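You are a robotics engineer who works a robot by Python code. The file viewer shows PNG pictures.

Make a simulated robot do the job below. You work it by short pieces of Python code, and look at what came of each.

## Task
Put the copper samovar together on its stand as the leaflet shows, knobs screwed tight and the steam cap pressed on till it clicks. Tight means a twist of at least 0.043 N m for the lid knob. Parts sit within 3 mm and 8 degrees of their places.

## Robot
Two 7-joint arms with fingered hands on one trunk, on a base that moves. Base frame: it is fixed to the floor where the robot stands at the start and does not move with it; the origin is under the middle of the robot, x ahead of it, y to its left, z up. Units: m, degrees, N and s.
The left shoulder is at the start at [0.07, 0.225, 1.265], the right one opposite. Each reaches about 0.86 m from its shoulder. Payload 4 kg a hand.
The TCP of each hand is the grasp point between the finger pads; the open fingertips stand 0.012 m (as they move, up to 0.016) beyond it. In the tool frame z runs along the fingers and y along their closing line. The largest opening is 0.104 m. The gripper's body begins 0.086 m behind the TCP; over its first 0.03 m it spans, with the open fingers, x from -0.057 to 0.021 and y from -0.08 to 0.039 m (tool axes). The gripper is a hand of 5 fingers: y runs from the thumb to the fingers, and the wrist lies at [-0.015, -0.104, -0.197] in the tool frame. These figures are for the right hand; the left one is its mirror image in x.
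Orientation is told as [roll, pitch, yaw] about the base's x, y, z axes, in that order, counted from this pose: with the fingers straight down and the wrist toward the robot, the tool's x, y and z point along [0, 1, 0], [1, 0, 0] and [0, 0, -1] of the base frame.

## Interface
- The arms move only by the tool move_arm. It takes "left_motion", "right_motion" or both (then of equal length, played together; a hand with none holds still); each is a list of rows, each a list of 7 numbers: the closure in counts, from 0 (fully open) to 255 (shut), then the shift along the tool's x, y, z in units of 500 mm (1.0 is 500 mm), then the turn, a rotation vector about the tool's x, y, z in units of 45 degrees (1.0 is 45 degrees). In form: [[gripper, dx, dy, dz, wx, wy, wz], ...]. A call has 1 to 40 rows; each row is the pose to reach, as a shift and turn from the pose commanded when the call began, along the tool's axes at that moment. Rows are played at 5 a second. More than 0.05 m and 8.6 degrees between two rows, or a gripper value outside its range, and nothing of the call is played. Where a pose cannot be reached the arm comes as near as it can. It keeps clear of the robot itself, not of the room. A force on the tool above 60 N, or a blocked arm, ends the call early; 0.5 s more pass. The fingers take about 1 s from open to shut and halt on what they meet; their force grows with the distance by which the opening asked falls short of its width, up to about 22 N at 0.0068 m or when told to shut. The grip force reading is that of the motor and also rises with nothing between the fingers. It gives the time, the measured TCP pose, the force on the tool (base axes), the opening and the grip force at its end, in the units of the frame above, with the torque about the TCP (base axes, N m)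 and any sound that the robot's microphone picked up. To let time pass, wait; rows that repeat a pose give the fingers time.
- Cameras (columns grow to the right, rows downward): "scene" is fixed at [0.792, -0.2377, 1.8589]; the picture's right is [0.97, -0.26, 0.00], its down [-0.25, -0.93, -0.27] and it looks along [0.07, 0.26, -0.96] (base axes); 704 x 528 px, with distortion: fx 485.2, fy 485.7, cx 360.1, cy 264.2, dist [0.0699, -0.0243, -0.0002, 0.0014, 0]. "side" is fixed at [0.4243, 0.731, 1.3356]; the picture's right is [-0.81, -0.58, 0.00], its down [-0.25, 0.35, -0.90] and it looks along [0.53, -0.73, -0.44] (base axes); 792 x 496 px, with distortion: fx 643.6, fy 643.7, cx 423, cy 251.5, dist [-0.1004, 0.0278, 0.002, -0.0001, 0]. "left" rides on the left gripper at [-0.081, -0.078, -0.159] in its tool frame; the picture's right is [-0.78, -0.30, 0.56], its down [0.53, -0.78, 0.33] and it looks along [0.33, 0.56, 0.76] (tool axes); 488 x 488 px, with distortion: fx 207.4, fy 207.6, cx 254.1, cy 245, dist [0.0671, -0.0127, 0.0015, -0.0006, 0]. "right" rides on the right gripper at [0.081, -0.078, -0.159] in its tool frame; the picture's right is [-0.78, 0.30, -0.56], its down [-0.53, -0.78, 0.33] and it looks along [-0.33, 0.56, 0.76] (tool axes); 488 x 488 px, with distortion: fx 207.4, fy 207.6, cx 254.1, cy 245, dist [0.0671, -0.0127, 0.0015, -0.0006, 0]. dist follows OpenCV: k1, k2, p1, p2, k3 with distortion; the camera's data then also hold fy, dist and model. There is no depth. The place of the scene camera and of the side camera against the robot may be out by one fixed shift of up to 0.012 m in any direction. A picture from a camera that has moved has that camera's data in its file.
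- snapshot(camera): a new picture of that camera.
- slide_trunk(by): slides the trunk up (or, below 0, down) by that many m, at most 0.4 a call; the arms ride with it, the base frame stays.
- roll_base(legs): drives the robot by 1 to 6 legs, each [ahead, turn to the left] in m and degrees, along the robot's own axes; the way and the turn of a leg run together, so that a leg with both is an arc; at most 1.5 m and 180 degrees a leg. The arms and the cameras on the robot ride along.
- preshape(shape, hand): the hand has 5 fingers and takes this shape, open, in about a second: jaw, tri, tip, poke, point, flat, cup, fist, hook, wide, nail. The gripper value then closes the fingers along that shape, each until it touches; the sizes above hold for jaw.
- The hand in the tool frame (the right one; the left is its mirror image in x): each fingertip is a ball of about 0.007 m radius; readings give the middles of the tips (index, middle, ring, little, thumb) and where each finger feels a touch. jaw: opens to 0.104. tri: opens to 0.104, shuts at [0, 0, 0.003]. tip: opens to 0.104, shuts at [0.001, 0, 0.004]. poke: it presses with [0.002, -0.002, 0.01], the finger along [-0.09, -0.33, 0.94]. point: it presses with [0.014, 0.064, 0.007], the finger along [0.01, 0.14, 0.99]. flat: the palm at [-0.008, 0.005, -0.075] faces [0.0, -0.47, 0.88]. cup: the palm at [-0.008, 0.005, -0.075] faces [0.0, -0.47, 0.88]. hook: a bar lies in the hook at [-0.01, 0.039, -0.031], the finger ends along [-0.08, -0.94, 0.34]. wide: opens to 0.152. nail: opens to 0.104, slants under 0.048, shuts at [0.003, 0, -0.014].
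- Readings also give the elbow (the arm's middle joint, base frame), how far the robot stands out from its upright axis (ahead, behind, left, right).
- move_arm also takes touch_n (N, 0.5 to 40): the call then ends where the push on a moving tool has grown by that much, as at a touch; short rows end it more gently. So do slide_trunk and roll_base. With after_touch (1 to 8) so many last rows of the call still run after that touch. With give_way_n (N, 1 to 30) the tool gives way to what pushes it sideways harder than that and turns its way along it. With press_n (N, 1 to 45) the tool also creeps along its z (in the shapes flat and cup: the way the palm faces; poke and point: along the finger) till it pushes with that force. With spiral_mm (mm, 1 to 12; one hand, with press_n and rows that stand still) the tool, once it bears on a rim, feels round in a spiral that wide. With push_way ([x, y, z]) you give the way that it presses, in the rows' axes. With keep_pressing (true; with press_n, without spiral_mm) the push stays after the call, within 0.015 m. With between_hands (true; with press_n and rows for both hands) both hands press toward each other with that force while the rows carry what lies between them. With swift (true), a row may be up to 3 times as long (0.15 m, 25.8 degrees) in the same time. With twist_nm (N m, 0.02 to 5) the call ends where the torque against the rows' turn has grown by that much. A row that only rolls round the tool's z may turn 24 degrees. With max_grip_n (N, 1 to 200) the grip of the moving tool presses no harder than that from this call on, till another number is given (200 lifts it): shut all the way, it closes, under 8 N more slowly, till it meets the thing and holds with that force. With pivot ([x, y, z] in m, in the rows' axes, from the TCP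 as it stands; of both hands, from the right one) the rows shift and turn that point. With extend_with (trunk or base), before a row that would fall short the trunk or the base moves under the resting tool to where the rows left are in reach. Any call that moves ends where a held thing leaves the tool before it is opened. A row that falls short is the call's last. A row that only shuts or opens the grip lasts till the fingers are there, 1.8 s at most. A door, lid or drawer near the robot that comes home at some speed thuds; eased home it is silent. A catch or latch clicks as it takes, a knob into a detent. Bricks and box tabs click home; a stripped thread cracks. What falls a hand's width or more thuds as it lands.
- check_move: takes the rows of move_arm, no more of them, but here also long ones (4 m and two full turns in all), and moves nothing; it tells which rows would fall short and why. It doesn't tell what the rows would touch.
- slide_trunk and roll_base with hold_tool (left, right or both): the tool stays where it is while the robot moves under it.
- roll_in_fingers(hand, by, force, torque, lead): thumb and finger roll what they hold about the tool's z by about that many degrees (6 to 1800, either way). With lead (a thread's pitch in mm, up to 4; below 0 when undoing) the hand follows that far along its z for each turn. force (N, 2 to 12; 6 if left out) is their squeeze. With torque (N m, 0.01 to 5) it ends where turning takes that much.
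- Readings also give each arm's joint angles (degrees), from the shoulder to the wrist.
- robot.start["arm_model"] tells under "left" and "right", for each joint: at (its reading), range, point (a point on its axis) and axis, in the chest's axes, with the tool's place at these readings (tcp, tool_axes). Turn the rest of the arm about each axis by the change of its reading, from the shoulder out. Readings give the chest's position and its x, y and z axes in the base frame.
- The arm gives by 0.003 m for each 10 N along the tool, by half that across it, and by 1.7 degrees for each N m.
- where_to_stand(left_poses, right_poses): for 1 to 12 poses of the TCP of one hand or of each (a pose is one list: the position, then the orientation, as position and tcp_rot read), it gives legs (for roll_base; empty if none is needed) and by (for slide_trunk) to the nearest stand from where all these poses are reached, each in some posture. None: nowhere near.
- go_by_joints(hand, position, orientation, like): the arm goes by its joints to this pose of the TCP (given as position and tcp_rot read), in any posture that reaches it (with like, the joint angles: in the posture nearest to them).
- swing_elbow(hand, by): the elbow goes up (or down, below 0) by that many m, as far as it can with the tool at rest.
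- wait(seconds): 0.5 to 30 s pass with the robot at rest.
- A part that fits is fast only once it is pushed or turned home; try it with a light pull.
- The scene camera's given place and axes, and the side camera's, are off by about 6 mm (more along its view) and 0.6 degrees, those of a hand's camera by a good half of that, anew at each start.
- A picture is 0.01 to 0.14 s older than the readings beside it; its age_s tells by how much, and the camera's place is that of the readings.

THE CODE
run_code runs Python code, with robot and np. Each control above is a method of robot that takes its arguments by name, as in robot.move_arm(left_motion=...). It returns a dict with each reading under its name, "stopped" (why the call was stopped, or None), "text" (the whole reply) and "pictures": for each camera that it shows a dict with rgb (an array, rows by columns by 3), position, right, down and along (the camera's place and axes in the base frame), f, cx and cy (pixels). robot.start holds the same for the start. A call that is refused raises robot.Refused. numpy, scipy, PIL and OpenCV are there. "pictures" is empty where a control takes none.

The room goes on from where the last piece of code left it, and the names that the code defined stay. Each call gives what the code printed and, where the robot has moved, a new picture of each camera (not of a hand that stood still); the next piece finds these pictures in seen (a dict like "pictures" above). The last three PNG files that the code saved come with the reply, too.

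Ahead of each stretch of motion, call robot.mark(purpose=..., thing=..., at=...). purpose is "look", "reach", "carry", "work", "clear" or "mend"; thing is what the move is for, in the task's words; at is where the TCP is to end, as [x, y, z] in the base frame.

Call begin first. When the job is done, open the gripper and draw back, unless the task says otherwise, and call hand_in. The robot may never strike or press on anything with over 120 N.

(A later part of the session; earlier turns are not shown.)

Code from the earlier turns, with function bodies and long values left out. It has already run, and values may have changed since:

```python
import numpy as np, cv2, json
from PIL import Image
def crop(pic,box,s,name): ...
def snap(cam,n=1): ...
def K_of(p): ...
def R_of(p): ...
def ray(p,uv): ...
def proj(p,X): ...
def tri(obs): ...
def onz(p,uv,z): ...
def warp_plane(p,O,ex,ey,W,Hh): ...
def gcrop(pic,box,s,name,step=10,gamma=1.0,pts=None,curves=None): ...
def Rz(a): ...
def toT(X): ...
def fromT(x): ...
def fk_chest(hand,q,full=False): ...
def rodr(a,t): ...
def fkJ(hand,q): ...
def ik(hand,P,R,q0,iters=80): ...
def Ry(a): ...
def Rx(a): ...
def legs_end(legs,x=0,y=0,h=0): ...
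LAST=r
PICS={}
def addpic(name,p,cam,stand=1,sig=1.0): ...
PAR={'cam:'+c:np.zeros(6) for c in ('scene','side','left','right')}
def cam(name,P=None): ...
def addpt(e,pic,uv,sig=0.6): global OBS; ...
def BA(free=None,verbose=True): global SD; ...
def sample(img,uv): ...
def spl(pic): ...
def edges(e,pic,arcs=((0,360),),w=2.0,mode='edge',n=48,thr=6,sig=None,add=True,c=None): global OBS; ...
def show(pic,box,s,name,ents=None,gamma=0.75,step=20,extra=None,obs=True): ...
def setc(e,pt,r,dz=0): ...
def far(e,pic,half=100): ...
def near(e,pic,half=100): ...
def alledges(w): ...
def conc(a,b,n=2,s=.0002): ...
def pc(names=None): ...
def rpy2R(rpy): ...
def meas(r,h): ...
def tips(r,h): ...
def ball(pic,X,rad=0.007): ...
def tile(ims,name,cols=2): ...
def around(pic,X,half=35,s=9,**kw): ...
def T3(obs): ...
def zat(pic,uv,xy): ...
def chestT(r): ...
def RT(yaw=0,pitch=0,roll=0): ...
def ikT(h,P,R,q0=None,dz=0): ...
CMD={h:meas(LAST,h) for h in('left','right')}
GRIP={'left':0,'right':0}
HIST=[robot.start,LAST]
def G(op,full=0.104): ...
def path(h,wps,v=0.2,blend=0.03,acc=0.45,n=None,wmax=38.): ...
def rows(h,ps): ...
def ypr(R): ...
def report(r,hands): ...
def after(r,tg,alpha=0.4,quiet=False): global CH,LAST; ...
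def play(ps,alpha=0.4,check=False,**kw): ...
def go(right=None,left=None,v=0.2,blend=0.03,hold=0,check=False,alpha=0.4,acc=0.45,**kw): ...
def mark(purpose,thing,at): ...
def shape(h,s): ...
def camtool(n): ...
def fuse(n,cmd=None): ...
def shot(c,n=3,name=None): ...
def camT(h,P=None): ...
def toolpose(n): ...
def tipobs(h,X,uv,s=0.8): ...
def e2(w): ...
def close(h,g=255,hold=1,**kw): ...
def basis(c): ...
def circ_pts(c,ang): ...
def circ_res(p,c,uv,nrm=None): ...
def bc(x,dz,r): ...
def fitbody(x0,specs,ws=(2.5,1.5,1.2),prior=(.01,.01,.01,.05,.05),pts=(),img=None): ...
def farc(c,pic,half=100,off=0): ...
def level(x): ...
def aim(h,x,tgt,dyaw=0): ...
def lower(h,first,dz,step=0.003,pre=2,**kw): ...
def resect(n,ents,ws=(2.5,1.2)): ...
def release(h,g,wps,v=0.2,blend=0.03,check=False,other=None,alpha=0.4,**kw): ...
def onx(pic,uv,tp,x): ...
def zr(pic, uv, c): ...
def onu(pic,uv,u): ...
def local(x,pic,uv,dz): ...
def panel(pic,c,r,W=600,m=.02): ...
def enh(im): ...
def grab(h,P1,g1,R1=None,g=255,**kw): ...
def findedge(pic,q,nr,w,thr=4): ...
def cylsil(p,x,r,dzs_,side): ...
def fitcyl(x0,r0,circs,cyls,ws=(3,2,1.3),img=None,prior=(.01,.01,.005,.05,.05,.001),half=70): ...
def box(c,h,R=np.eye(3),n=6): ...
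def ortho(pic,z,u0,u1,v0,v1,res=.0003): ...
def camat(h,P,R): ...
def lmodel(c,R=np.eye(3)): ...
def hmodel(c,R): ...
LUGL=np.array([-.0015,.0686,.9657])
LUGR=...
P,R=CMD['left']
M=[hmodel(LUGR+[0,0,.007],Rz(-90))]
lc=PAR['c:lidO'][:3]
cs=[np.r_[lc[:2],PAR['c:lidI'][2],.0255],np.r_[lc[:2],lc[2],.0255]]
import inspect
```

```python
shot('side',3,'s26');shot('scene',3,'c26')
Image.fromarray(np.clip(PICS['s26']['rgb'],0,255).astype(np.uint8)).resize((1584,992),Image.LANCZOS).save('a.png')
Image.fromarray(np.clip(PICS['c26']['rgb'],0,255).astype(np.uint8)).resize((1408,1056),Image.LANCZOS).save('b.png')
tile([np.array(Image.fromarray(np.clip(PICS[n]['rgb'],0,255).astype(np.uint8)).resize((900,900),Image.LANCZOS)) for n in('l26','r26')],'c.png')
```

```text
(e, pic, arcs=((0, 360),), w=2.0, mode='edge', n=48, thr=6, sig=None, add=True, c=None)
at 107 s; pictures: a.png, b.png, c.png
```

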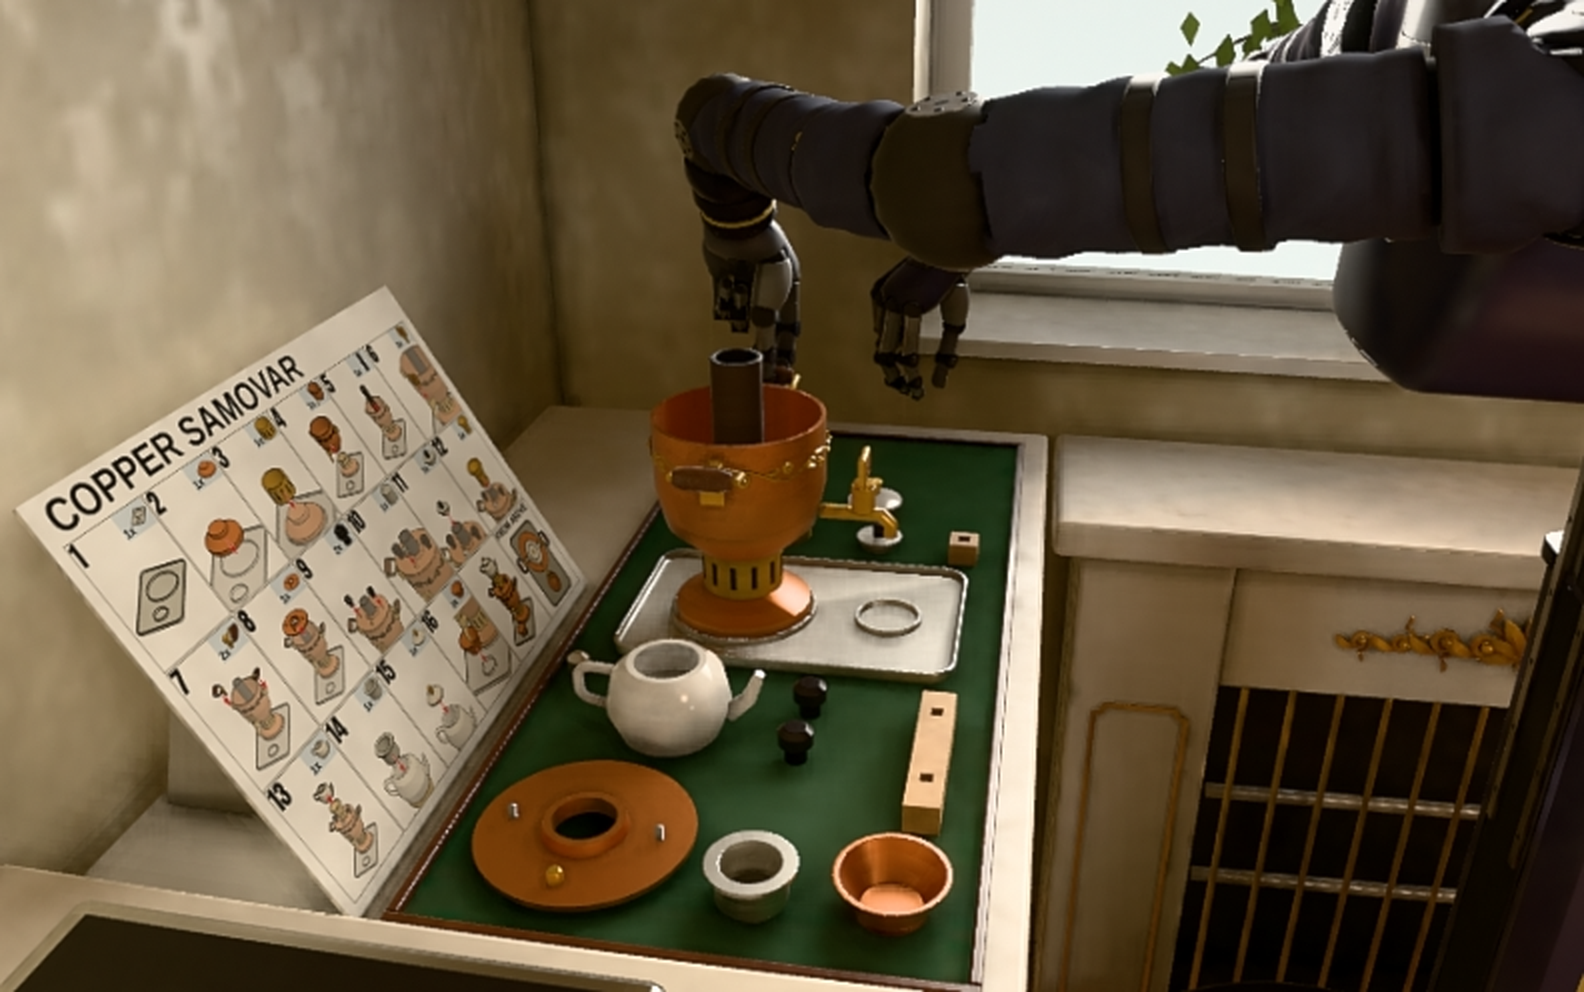

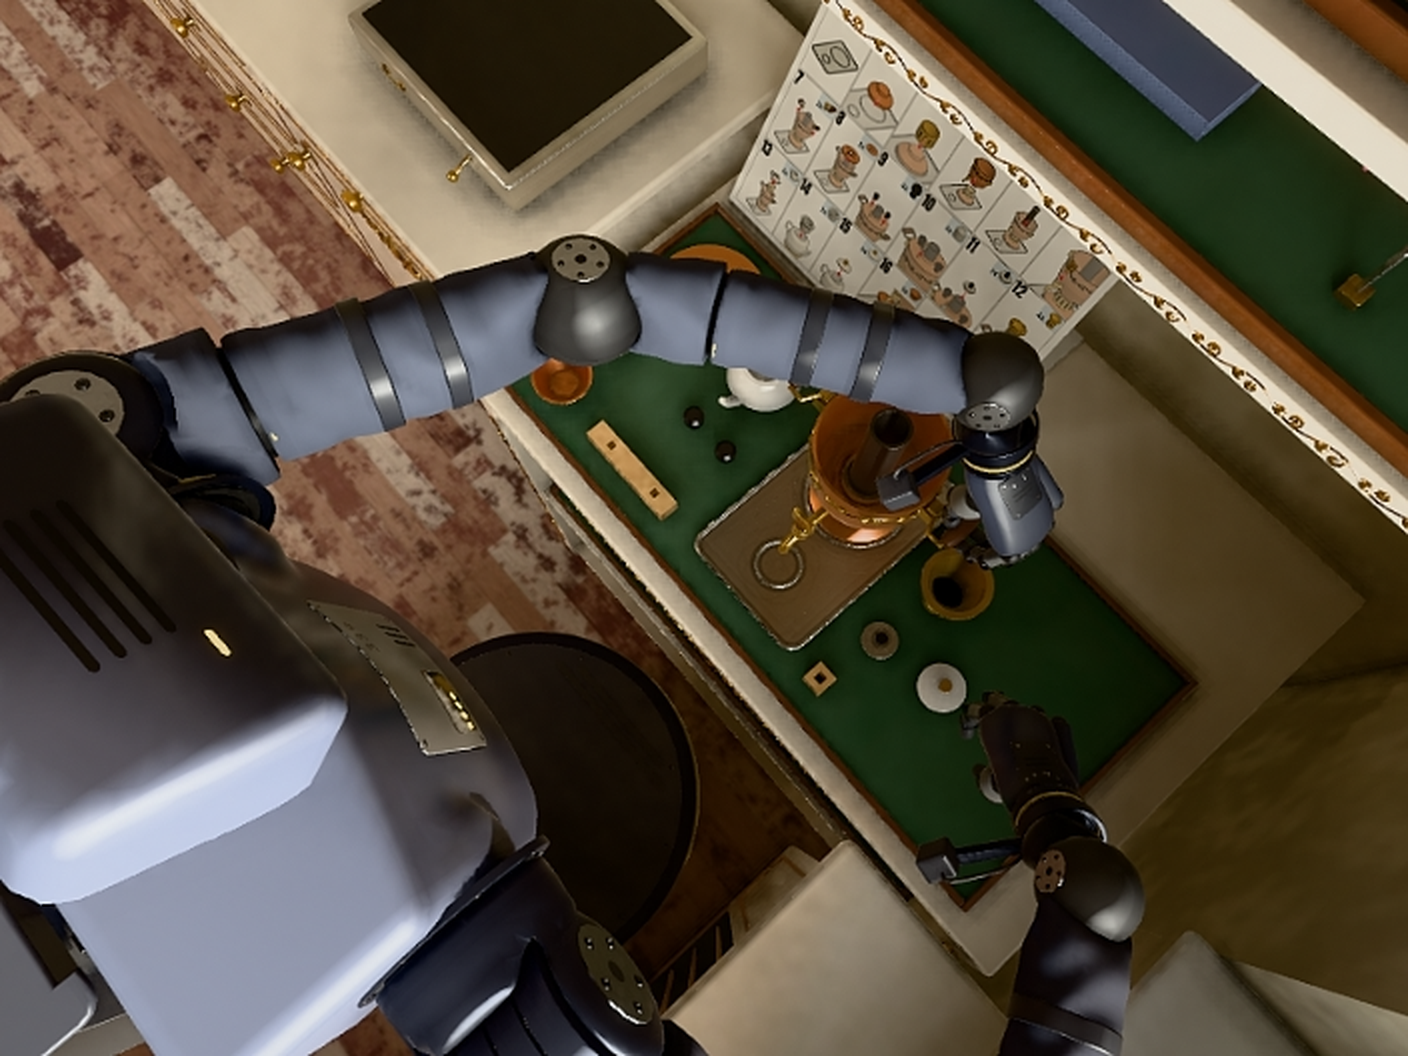

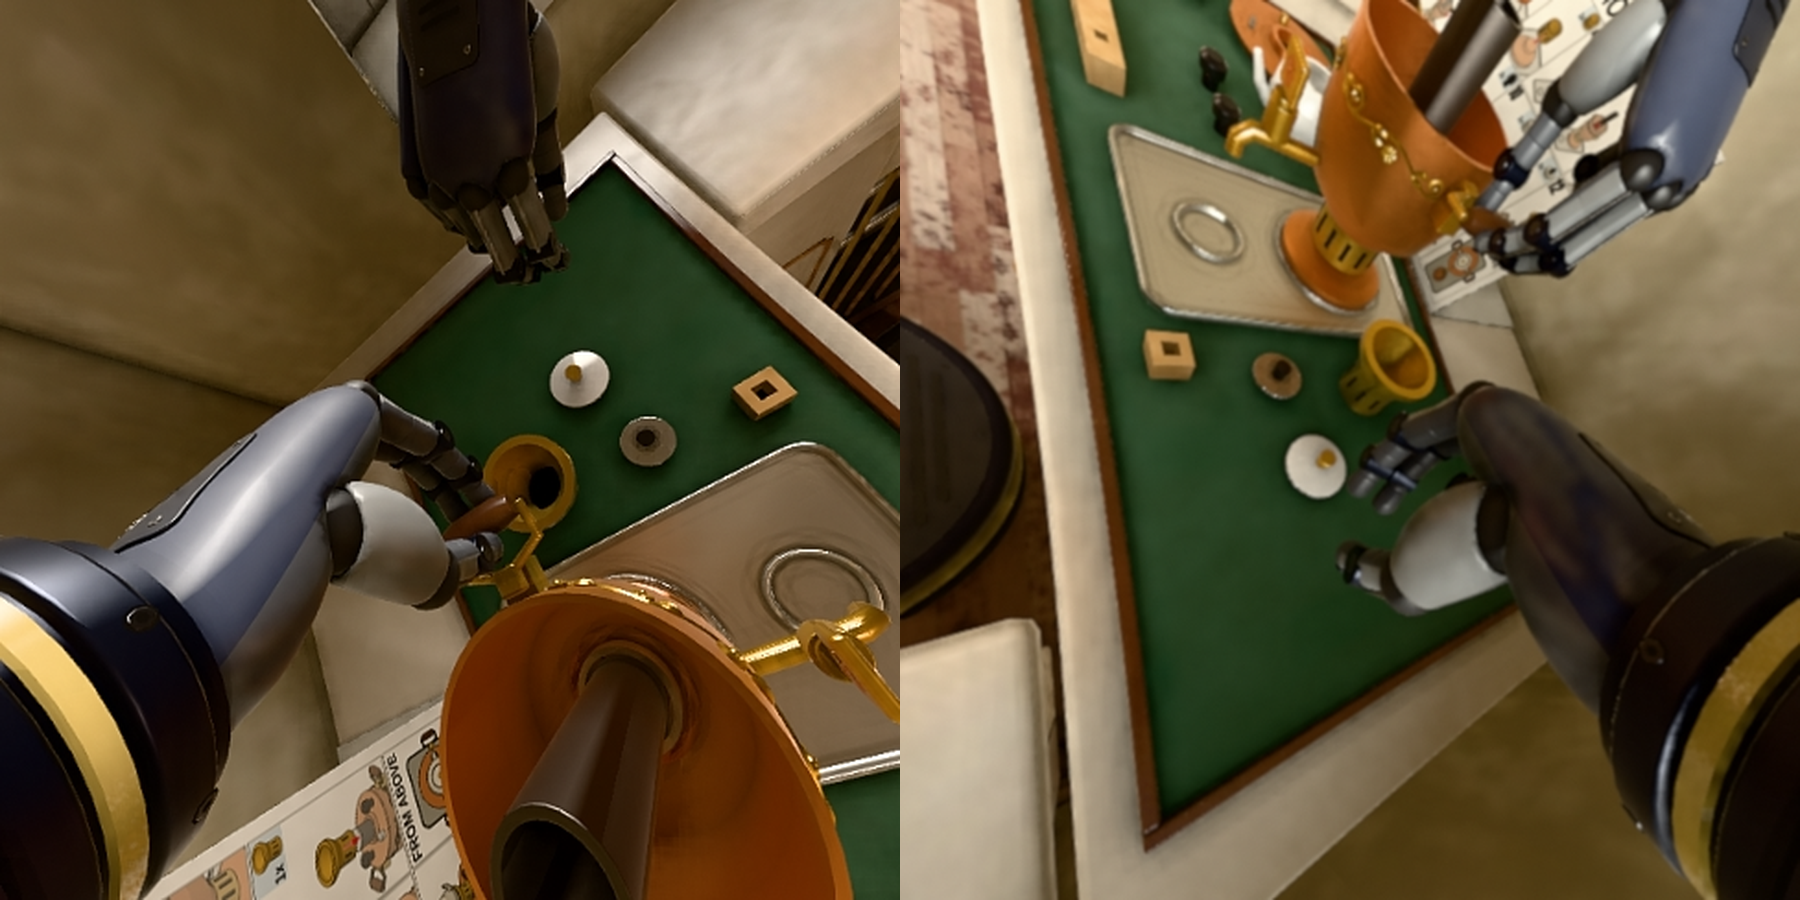

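```python
print(HIST[-1]['text'][:1500])
print(LUGR,LUGL)
cube=np.array([LUGR[0],LUGR[1],0.9727])
ims=[around('r26',LUGR,30,12,gamma=0.6),around('r26',LUGR,30,12,gamma=0.6,extra=[hmodel(cube,Rz(-90)),lmodel(LUGR)]),around('l26',LUGR,30,12,gamma=0.6),around('l26',LUGR,30,12,gamma=0.6,extra=[hmodel(cube,Rz(-90)),lmodel(LUGR)])]
tile(ims,'a.png')
```

```text
t: 107.5
left_position: [1.0787, -0.0655, 0.9802]
left_tcp_rot: [0.1, 12.1, -63.8]
left_force: [-0.5, 1.1, 0.2]
left_torque: [0.03, 0.0, -0.06]
left_opening: 0.0106
left_gripper_force: 21.6
left_shape: tri
left_fingertips: [[-0.0063, 0.0128, 0.0028], [0.008, 0.0122, 0.0041], [0.0246, -0.0047, -0.0663], [0.0372, -0.006, -0.0706], [-0.0009, -0.013, 0.0032]]
left_touch: [[-0.0077, 0.0081, 0.0029], [0.0081, 0.0079, 0.0028], -, -, [-0.0016, -0.008, 0.0036]]
left_joint angles: [78.7, -11.2, -82.8, 45.0, 90.5, -68.7, -37.9]
left_elbow: [0.7817, 0.1242, 1.2066]
right_position: [1.0449, -0.2663, 0.919]
right_tcp_rot: [0.3, 0.0, 76.4]
right_force: [-0.4, -1.0, -0.5]
right_torque: [0.03, -0.04, -0.04]
right_opening: 0.0217
right_gripper_force: 0.0
right_shape: tri
right_fingertips: [[0.0088, 0.0182, 0.0042], [-0.0085, 0.0181, 0.004], [-0.025, -0.0077, -0.0557], [-0.0368, -0.0085, -0.0622], [0.0007, -0.0198, 0.0034]]
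right_joint angles: [11.0, 74.8, -28.4, 110.7, 88.0, -46.7, -30.3]
right_elbow: [0.8463, -0.6065, 1.1761]
left joints allow a turn about the tool's z of: [10.0, -90.0]
trunk travel left (down, up): [-0.762, 0.178]
robot x, y, heading: [0.5054, -0.1709, 26.8]
stands out: [0.627, 0.27, 0.308, 0.615]
chest position: [0.5051, -0.1719, 1.2675]
chest axes: [[0.892, 0.4521, 0.0001], [-0.4521, 0.892, 0.0002], [0.0, -0.0002, 1.0]]
stopped in row 10 (left hand): the force on the tool changed by as much as was asked; the commanded pose now lies on the row's line, as far along as the to
[-0.0013 -0.0847  0.9657] [-0.0015  0.0686  0.9657]
at 107 s; pictures: a.png
```

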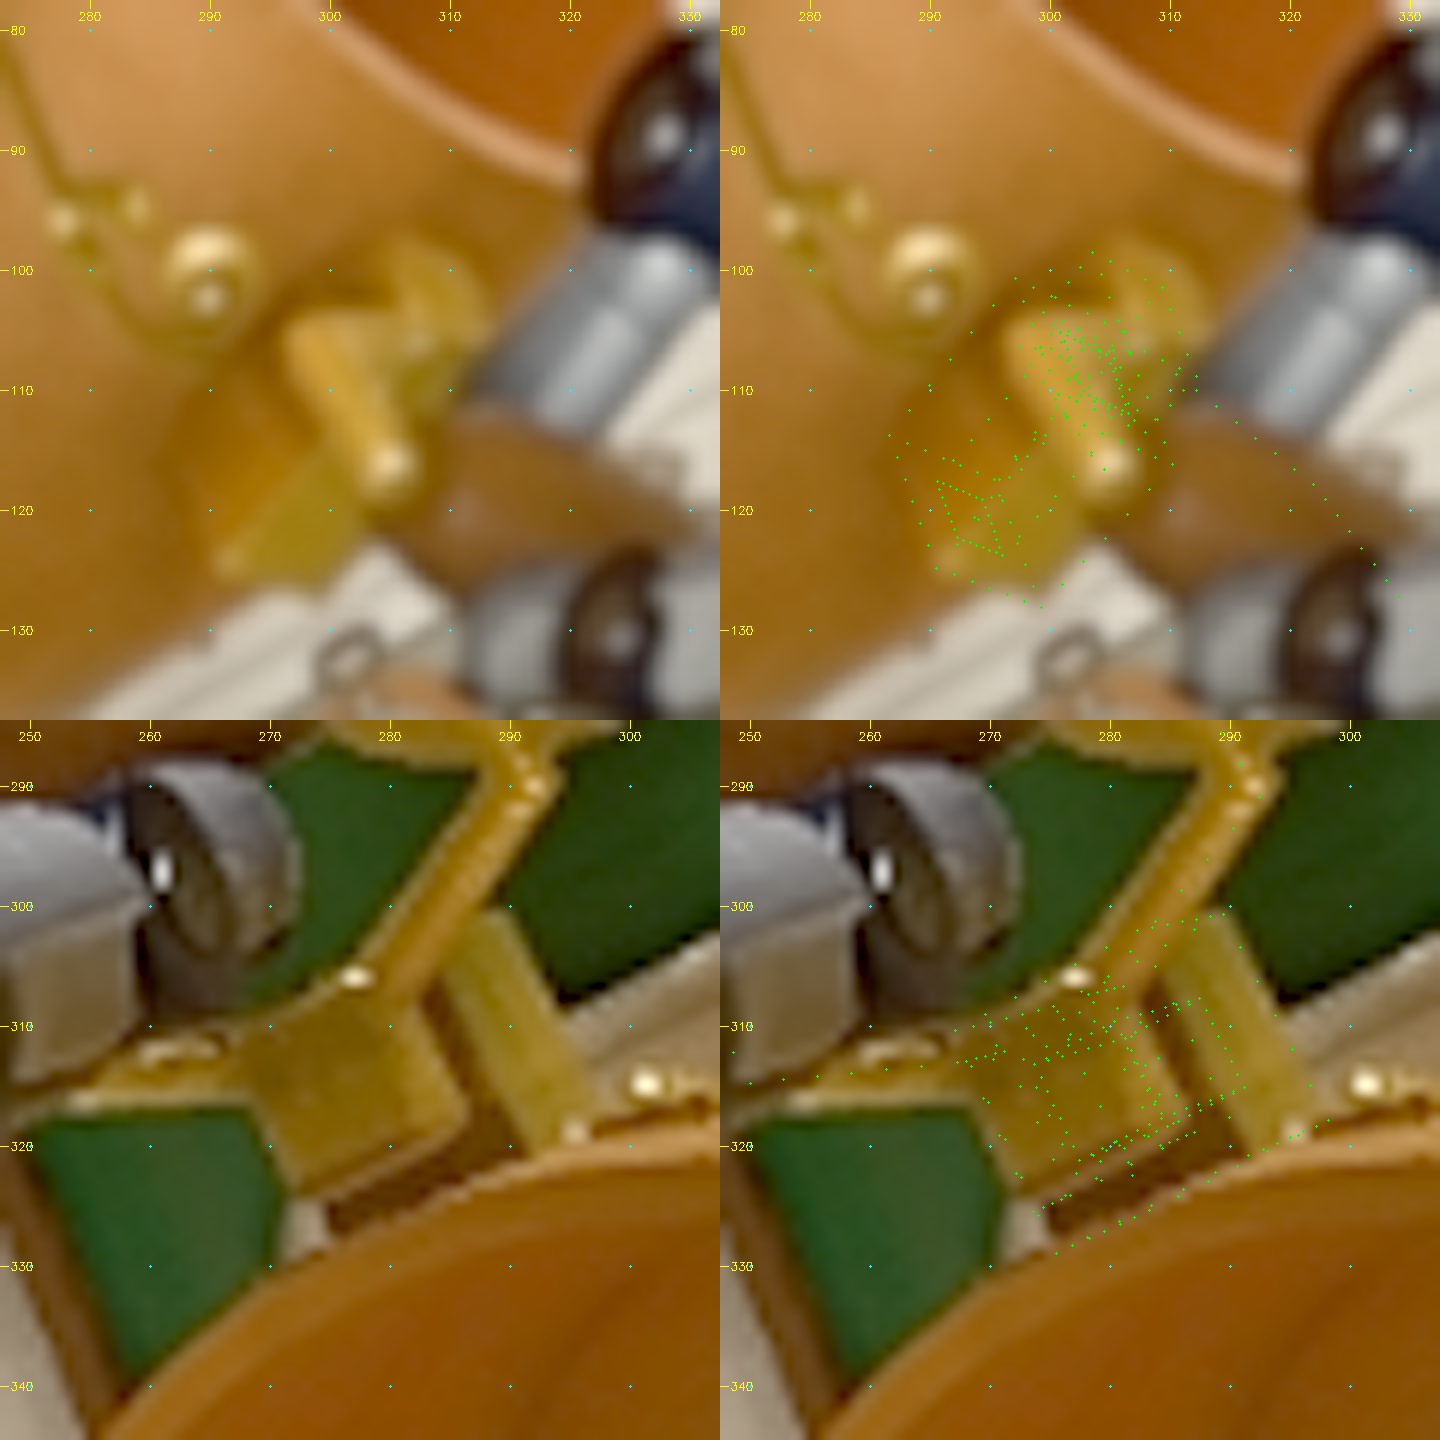

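```python
for r_ in HIST:
    if r_.get('left_shape')=='wide' or r_.get('right_shape')=='wide':
        print(r_['left_shape'],r_['left_fingertips'],r_['right_shape'],r_['right_fingertips']);break
LC=PAR['c:lidI'][:3].copy()
for yaw in(-120,-110,-100,-90,-80,-75,-70,-65,-60,-50):
    o=[]
    for P,y in(([LC[0],LC[1],.829],yaw),([-.002,-.008,.999],yaw+92.4),([-.002,-.008,1.07],yaw+92.4)):
        q,err,mg,pts=ikT('left',P,RT(y,1.5))
        o.append((np.round(q).astype(int).tolist(),np.round(err,4),np.round(mg,1)))
    print(yaw,o)
print([ (j['range']) for j in robot.start['arm_model']['left']['joints']] if 'joints' in robot.start['arm_model']['left'] else robot.start['arm_model']['left'])
ims=[panel('side1',c,r,W=500) for c,r in((1,1),(2,1),(3,1),(4,1),(5,1),(5,2))]
tile(ims,'a.png',3)
```

```text
jaw [[-0.0057, 0.0585, 0.0032], [0.0112, 0.0596, 0.0044], [0.0285, 0.0598, -0.0004], [0.0423, 0.0564, -0.0197], [0.0, -0.059, 0.0019]] wide [[0.0065, 0.0819, -0.0136], [-0.0103, 0.0805, -0.0118], [-0.0278, 0.0791, -0.0135], [-0.0485, 0.0697, -0.0299], [0.0019, -0.0847, -0.0137]]
-120 [([66, 11, -58, 7, 88, -93, -131], np.float64(0.0009), np.float64(5.2)), ([75, 16, -83, 93, 49, -70, 51], np.float64(0.0), np.float64(39.5)), ([86, 17, -85, 94, 59, -71, 52], np.float64(0.0), np.float64(39.9))]
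-110 [([60, 21, -59, 28, 94, -87, -113], np.float64(0.0), np.float64(26.3)), ([77, 15, -86, 93, 46, -74, 64], np.float64(0.0), np.float64(37.7)), ([89, 15, -88, 95, 57, -75, 65], np.float64(0.0), np.float64(38.0))]
-100 [([56, 26, -57, 39, 95, -81, -101], np.float64(0.0), np.float64(33.6)), ([79, 12, -89, 93, 45, -79, 76], np.float64(0.0), np.float64(35.3)), ([92, 13, -92, 94, 57, -79, 77], np.float64(0.0), np.float64(35.5))]
-90 [([53, 30, -54, 47, 94, -75, -89], np.float64(0.0), np.float64(39.6)), ([82, 10, -93, 91, 47, -83, 87], np.float64(0.0), np.float64(31.9)), ([95, 10, -95, 92, 59, -83, 88], np.float64(0.0), np.float64(32.2))]
-80 [([50, 34, -53, 55, 92, -69, -77], np.float64(0.0), np.float64(45.8)), ([85, 6, -96, 88, 50, -87, 97], np.float64(0.0), np.float64(28.0)), ([97, 6, -98, 90, 62, -86, 98], np.float64(0.0), np.float64(28.7))]
-75 [([48, 35, -53, 58, 91, -66, -71], np.float64(0.0), np.float64(49.2)), ([86, 5, -97, 87, 52, -89, 102], np.float64(0.0), np.float64(26.2)), ([99, 5, -100, 88, 64, -88, 102], np.float64(0.0), np.float64(27.1))]
-70 [([47, 37, -53, 61, 90, -62, -65], np.float64(0.0), np.float64(52.7)), ([87, 3, -99, 85, 54, -90, 107], np.float64(0.0), np.float64(24.5)), ([100, 3, -101, 86, 66, -89, 106], np.float64(0.0), np.float64(25.5))]
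-65 [([46, 38, -54, 64, 88, -59, -59], np.float64(0.0), np.float64(56.3)), ([88, 1, -100, 83, 56, -92, 111], np.float64(0.0), np.float64(23.0)), ([101, 1, -102, 84, 68, -91, 110], np.float64(0.0), np.float64(24.0))]
-60 [([46, 40, -56, 67, 87, -55, -52], np.float64(0.0), np.float64(59.9)), ([89, -1, -101, 81, 59, -93, 115], np.float64(0.0), np.float64(21.5)), ([101, -1, -104, 82, 71, -93, 114], np.float64(0.0), np.float64(22.3))]
-50 [([46, 43, -60, 72, 82, -48, -36], np.float64(0.0), np.float64(65.8)), ([91, -4, -103, 76, 64, -96, 123], np.float64(0.0), np.float64(18.8)), ([103, -4, -106, 77, 76, -95, 121], np.float64(0.0), np.float64(18.9))]
{'at': [23.04, 49.9, -6.43, 123.05, 45.43, -94.03, 28.61], 'range': [[-66.0, 170.0], [-23.0, 147.0], [-147.0, 147.0], [2.0, 144.0], [-164.0, 164.0], [-115.0, 115.0], [-172.0, 172.0]], 'point': [[0.0698, 0.1548, 0.0001], [0.0698, 0.2248, 0.0001], [0.0948, 0.3006, -0.0586], [0.172, 0.4758, -0.1892], [0.2517, 0.4405, -0.138], [0.3902, 0.3398, -0.015], [0.4233, 0.3398, -0.059]], 'axis': [[0.0, -1.0, -0.0001], [0.9202, -0.0001, 0.3915], [-0.2521, -0.765, 0.5926], [0.1944, -0.6399, -0.7434], [-0.657, 0.4778, -0.5831], [-0.3824, -0.8778, -0.2884], [-0.6019, -0.0001, 0.7986]], 'slides': [False, False, False, False, False, False, False], 'tcp': [0.4947, 0.3248, -0.2123], 'tool_axes': [[0.0, 1.0, 0.0002], [1.0, 0.0, 0.0001], [0.0001, 0.0002, -1.0]]}
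at 107 s; pictures: a.png
```

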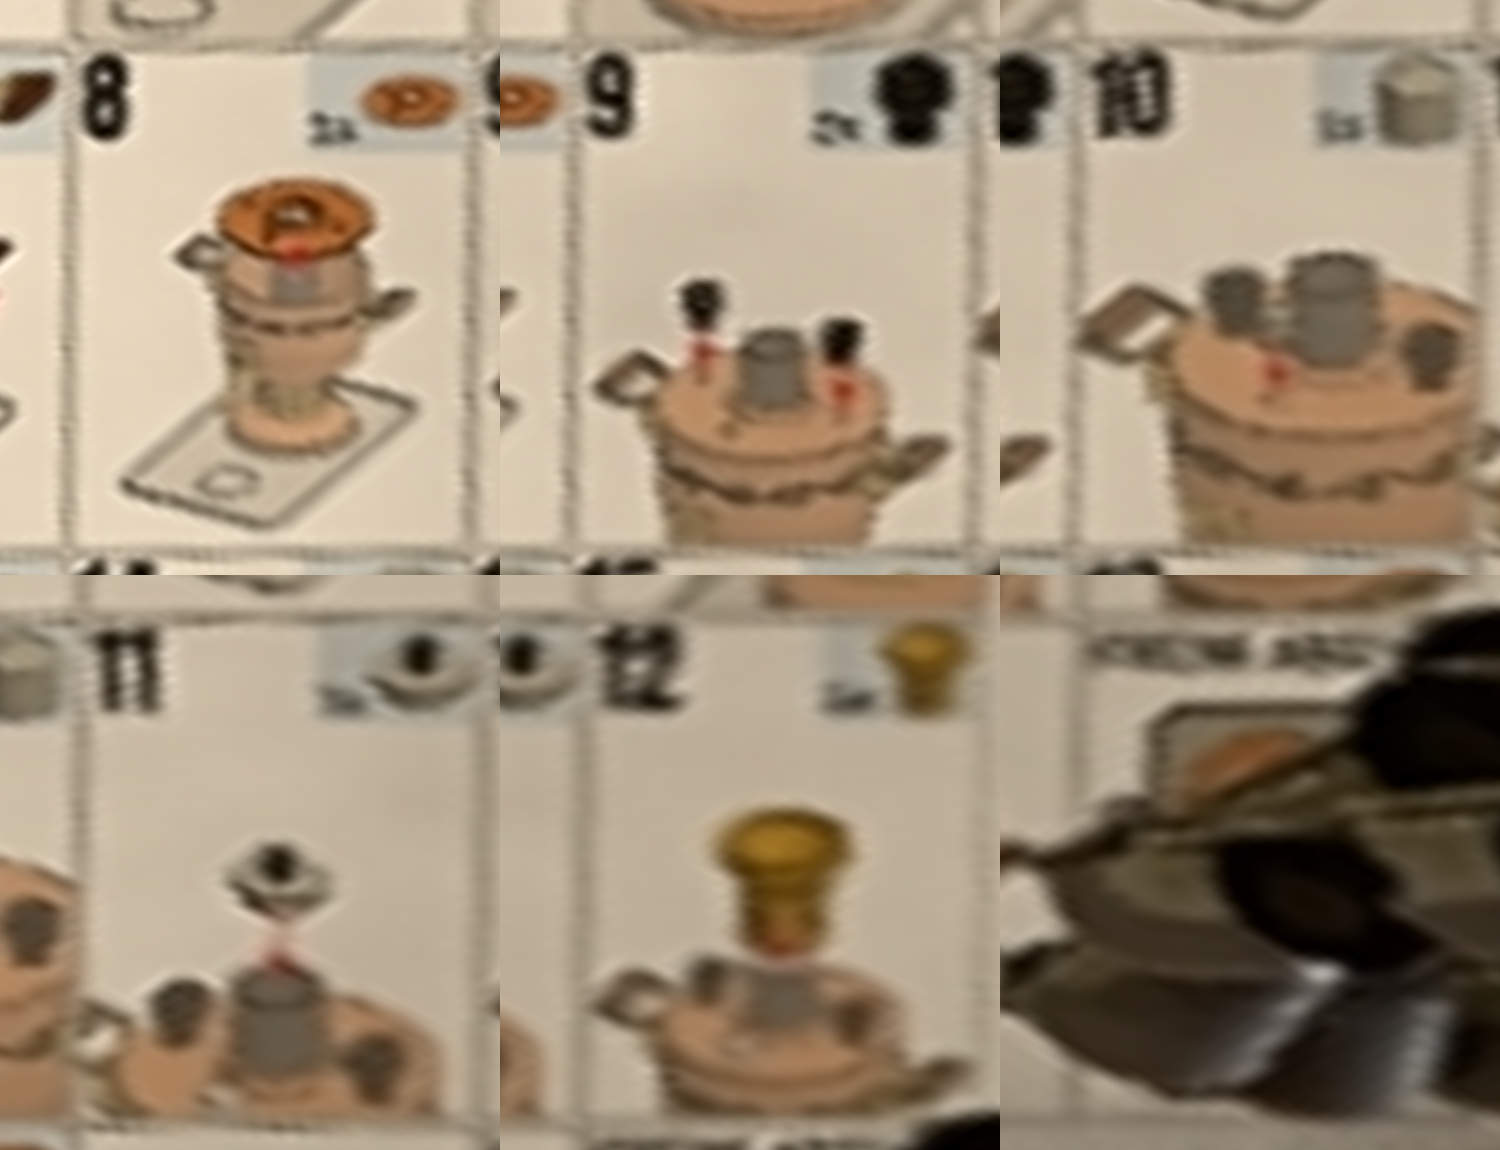

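```python
P,R=CMD['left']
YL=-68
hov=np.array([LC[0],LC[1],.858])
wps=[(P+[0,-.004,.05],None,G(.024)),([-.005,-.085,1.085],RT(-86,8),G(.03)),([.0,.03,1.085],RT(-80,4),G(.05)),([.02,.25,.95],RT(YL,1.5),G(.066)),([LC[0],LC[1],.90],RT(YL,1.5),G(.066)),(hov,RT(YL,1.5),G(.066))]
release('left',G(.023),wps,v=0.2,check=True)
```

```text
every row is in reach
left fingertips at the last pose, as now bent (base frame): [[0.929, 0.299, 0.855], [0.938, 0.31, 0.854], [0.939, 0.333, 0.923], [0.946, 0.343, 0.929], [0.914, 0.32, 0.856]]
at 107 s; pictures: scene, side
```

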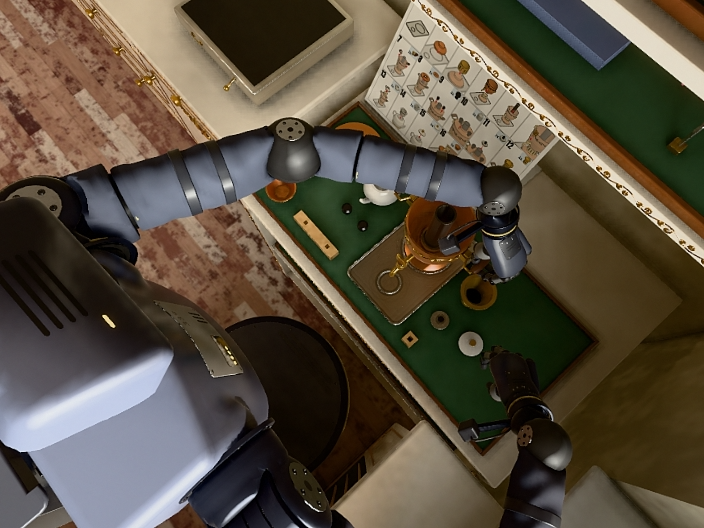

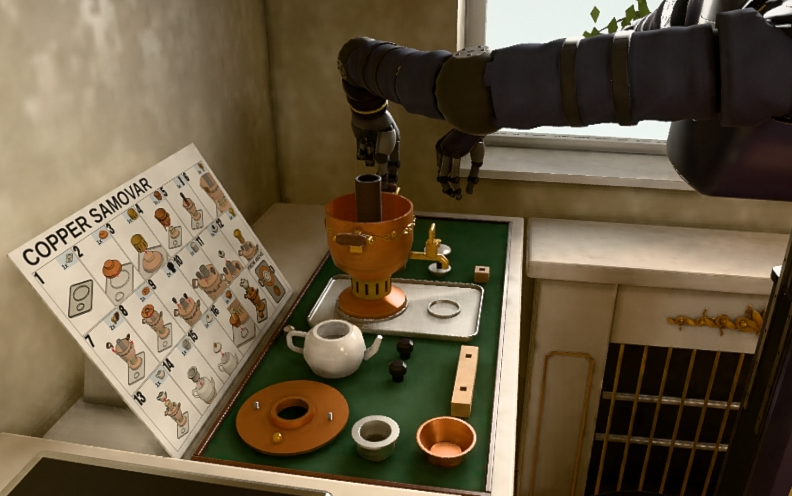

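```python
P,R=CMD['left']
mark('clear','handle',P+[0,-.004,.05])
r=release('left',G(.023),[(P+[0,-.004,.05],None,G(.024))],v=0.15)
if not r['stopped']:
    mark('reach','lid',hov)
    r=go(left=wps[1:],v=0.22)
shot('left',3,'l27');shot('right',3,'r27');shot('side',3,'s27')
cube=np.array([LUGR[0],LUGR[1],0.9727])
resect('r27',['body2O','tlidO','dampO','crownO'])
ims=[around('r26',LUGR,30,12,gamma=0.6),around('r27',LUGR,30,12,gamma=0.6),around('r27',LUGR,30,12,gamma=0.6,extra=[hmodel(cube,Rz(-90)),lmodel(LUGR)])]
tile(ims,'a.png')
```

```text
left miss mm [-0.4 -0.6 -1. ] deg [0. 0. 0.]
t 109.5 stopped: None
   left joints allow a turn about the tool's z of: [10.0, -90.0]
left P [  -0.4 -121.6 1029.2] ypr [-90.   12.1   0.1] F [-0.  -0.1  0.1] M [-0.03  0.   -0.03] open 0.0233 grip 0.1 tri q [85.0, -11.3, -84.4, 45.9, 96.2, -70.8, -36.0]
left miss mm [ 0.4 -0.2  0.3] deg [0.37 0.15 0.  ]
t 113.0 stopped: None
   left joints allow a turn about the tool's z of: [50.0, -30.0]
left P [ 30.2 290.1 858.3] ypr [-68.    1.9   0. ] F [-0.3 -0.3 -0.6] M [ 0.01  0.03 -0.04] open 0.0652 grip 0.1 tri q [61.7, 43.9, -79.3, 66.8, 106.4, -51.9, -60.4]
r27 tool [-118.6 -280.8  918.8] [50.21  0.    0.34] corr [-0.1  1.2 -0.3]
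at 113 s; pictures: scene, left, side, a.png
```

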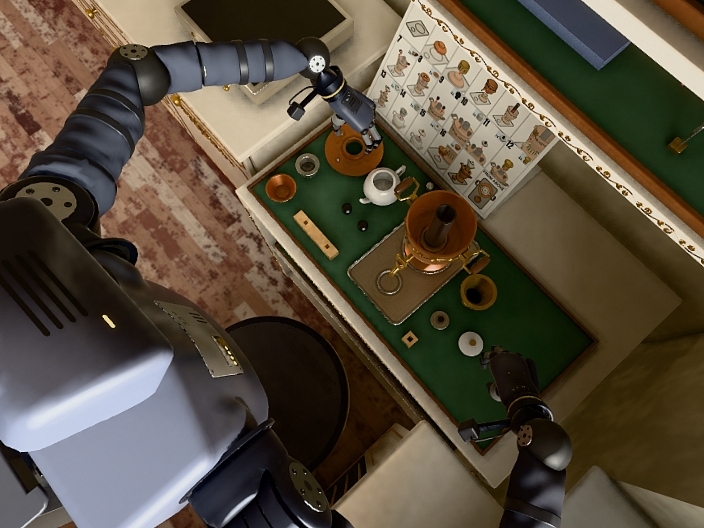

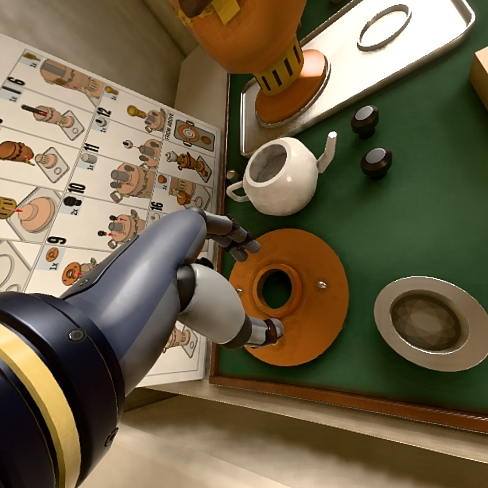

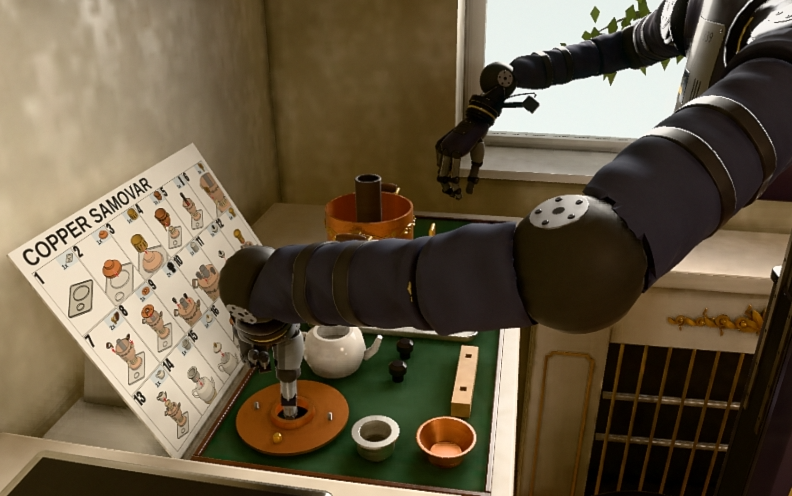

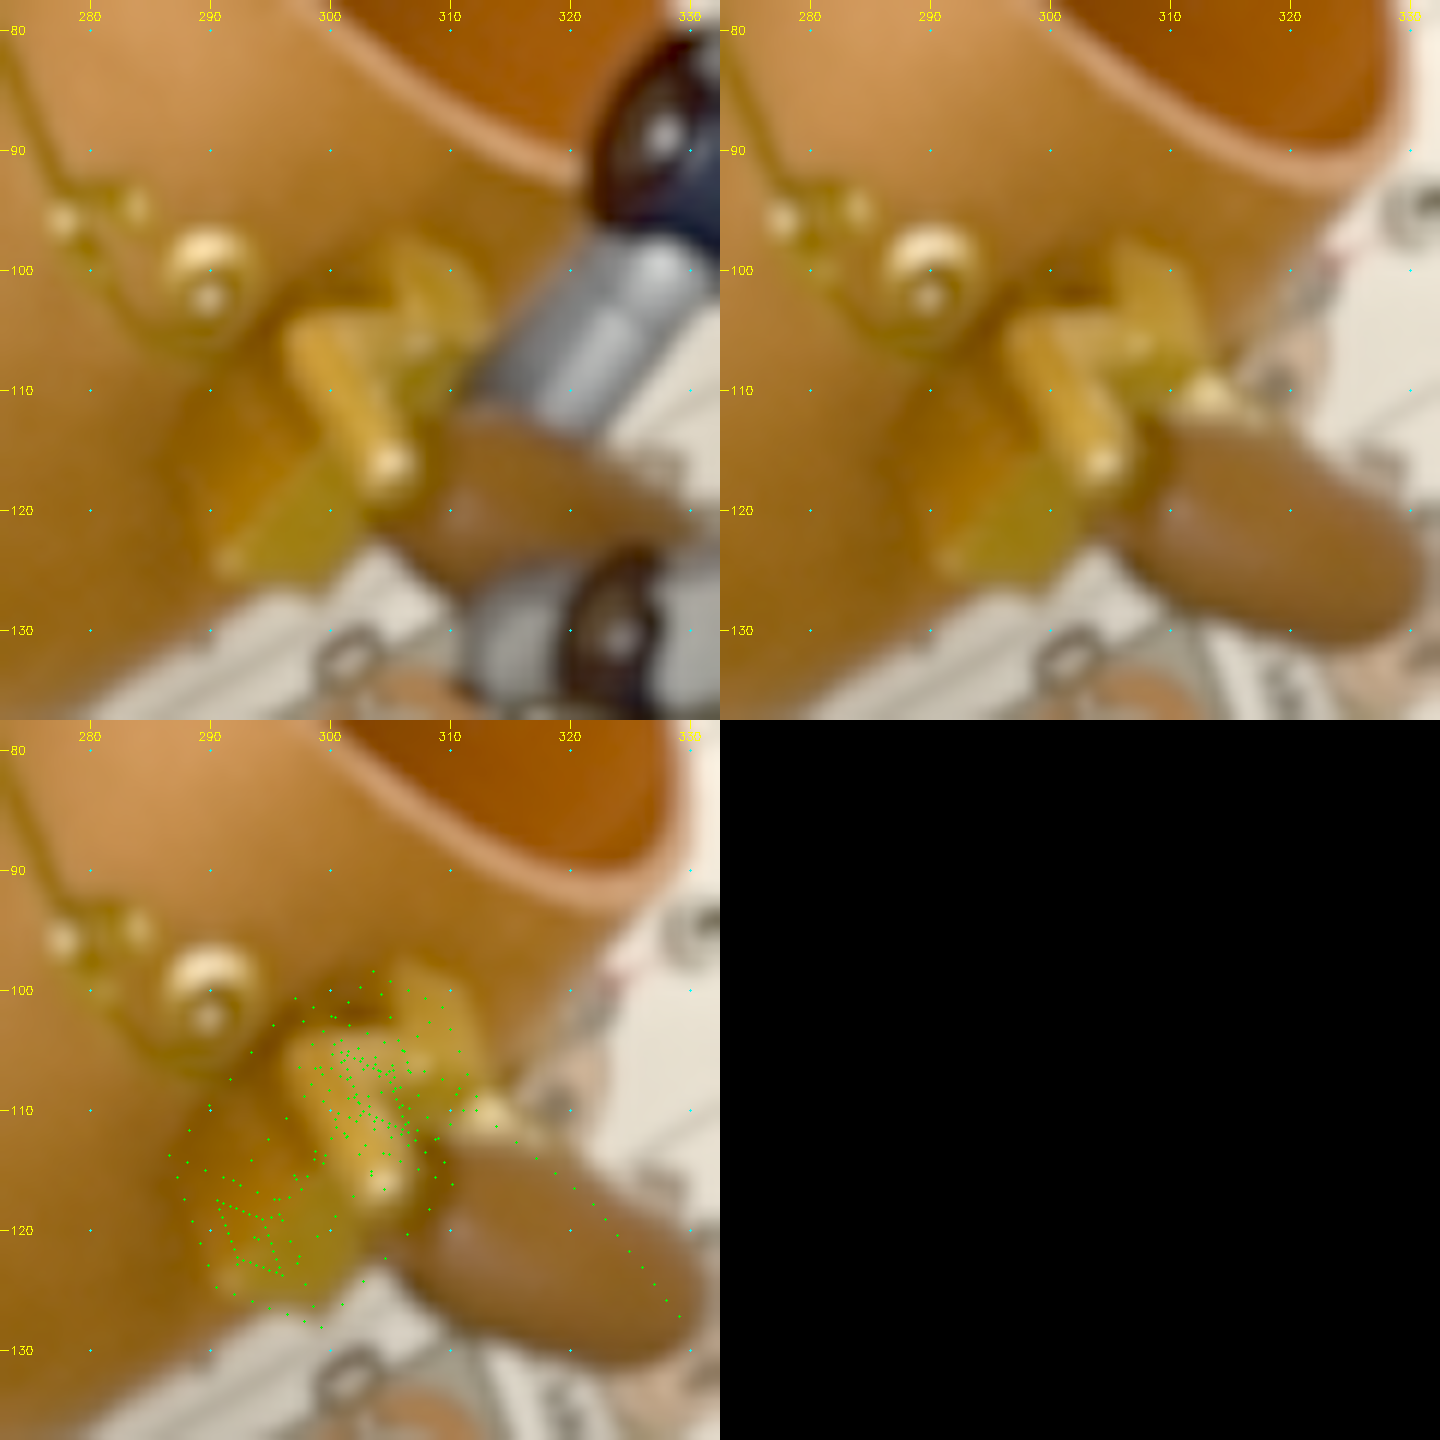

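```python
P,R=resect('l27',['potI','lidI',('lidO',((150,330),)),'strO','strI'])
print(LAST['left_fingertips'])
a=show('l27',(220,215,365,375),6,None,ents=['lidO','lidI'],gamma=0.7)
b=show('l27',(240,250,320,330),12,None,ents=[],gamma=0.6,step=10,extra=[np.r_[LC[:2],.8261,.0255],np.r_[LC[:2],.8179,.0255]])
c=show('l27',(205,150,265,210),16,None,ents=[],gamma=0.7,step=10)
d=show('l27',(335,95,415,185),10,None,ents=[],gamma=0.45,step=10)
tile([a,b,c,d],'a.png')
```

```text
l27 tool [ 29.1 291.  857.8] [-68.03   1.82  -0.11] corr [-1.   0.7  0.7]
[[-0.0078, 0.0396, 0.0037], [0.0091, 0.0393, 0.0036], [0.0242, -0.0073, -0.0551], [0.0357, -0.009, -0.0623], [-0.0003, -0.0399, 0.0032]]
at 113 s; pictures: a.png
```

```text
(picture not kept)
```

```python
CMD['left']=toolpose('l27')
RG=RT(YL,1.5)
mark('reach','lid',[LC[0],LC[1],.830])
r=play({'left':[(np.array([LC[0],LC[1],z]),RG,G(.064)) for z in(.848,.839,.834)]},0.0)
r=play({'left':[(np.array([LC[0],LC[1],z]),RG,G(.064)) for z in(.832,.830,.828,.826)]},touch_n=3)
print(r['left_touch'] if 'left_touch' in r else None, r['left_fingertips'])
shot('left',3,'l28');shot('side',3,'s28')
P,R=resect('l28',['potI','lidI',('lidO',((150,300),)),'strO','strI'])
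tile([around('l28',LC,55,8,gamma=0.7),around('s28',LC,55,8,gamma=0.7)],'a.png')
```

```text
left miss mm [-0.6 -1.   1.4] deg [-0.06 -0.13 -0.  ]
t 113.8 stopped: None
   left joints allow a turn about the tool's z of: [50.0, -20.0]
left P [ 29.1 289.4 835.4] ypr [-68.    1.4   0.1] F [ 0.1  0.3 -0.3] M [ 0.03 -0.   -0.06] open 0.0641 grip 0.0 tri q [59.1, 42.3, -78.5, 64.1, 106.8, -50.4, -63.4]
left miss mm [-0.5 -1.1  5.7] deg [-0.11 -0.26 -0.  ]
t 115.1 stopped: stopped in row 4 (left hand): the force on the tool changed by as much as was asked; the commanded pose now lies on the row's line, as far along as the tool got
   left_touch: [-, [0.0119, 0.0394, 0.0124], -, -, -]
   left joints allow a turn about the tool's z of: [50.0, -20.0]
   stopped in row 4 (left hand): the force on the tool changed by as much as was asked; the commanded pose now lies on the row's line, as far along as the tool got
left P [ 29.3 289.2 831.7] ypr [-68.    1.3   0.2] F [-0.2  0.4  0.7] M [-0.01 -0.05  0.02] open 0.0643 grip 0.0 tri q [58.7, 42.0, -78.1, 63.5, 106.7, -50.2, -63.9]
[None, [0.0119, 0.0394, 0.0124], None, None, None] [[-0.0075, 0.039, 0.0039], [0.0088, 0.0393, 0.0044], [0.0242, -0.0073, -0.0551], [0.0357, -0.009, -0.0623], [-0.0003, -0.0399, 0.0032]]
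l28 tool [ 28.4 289.4 831.2] [-68.08   1.28   0.09] corr [ 0.   0.6 -0.1]
at 115 s; pictures: scene, left, side, a.png
```

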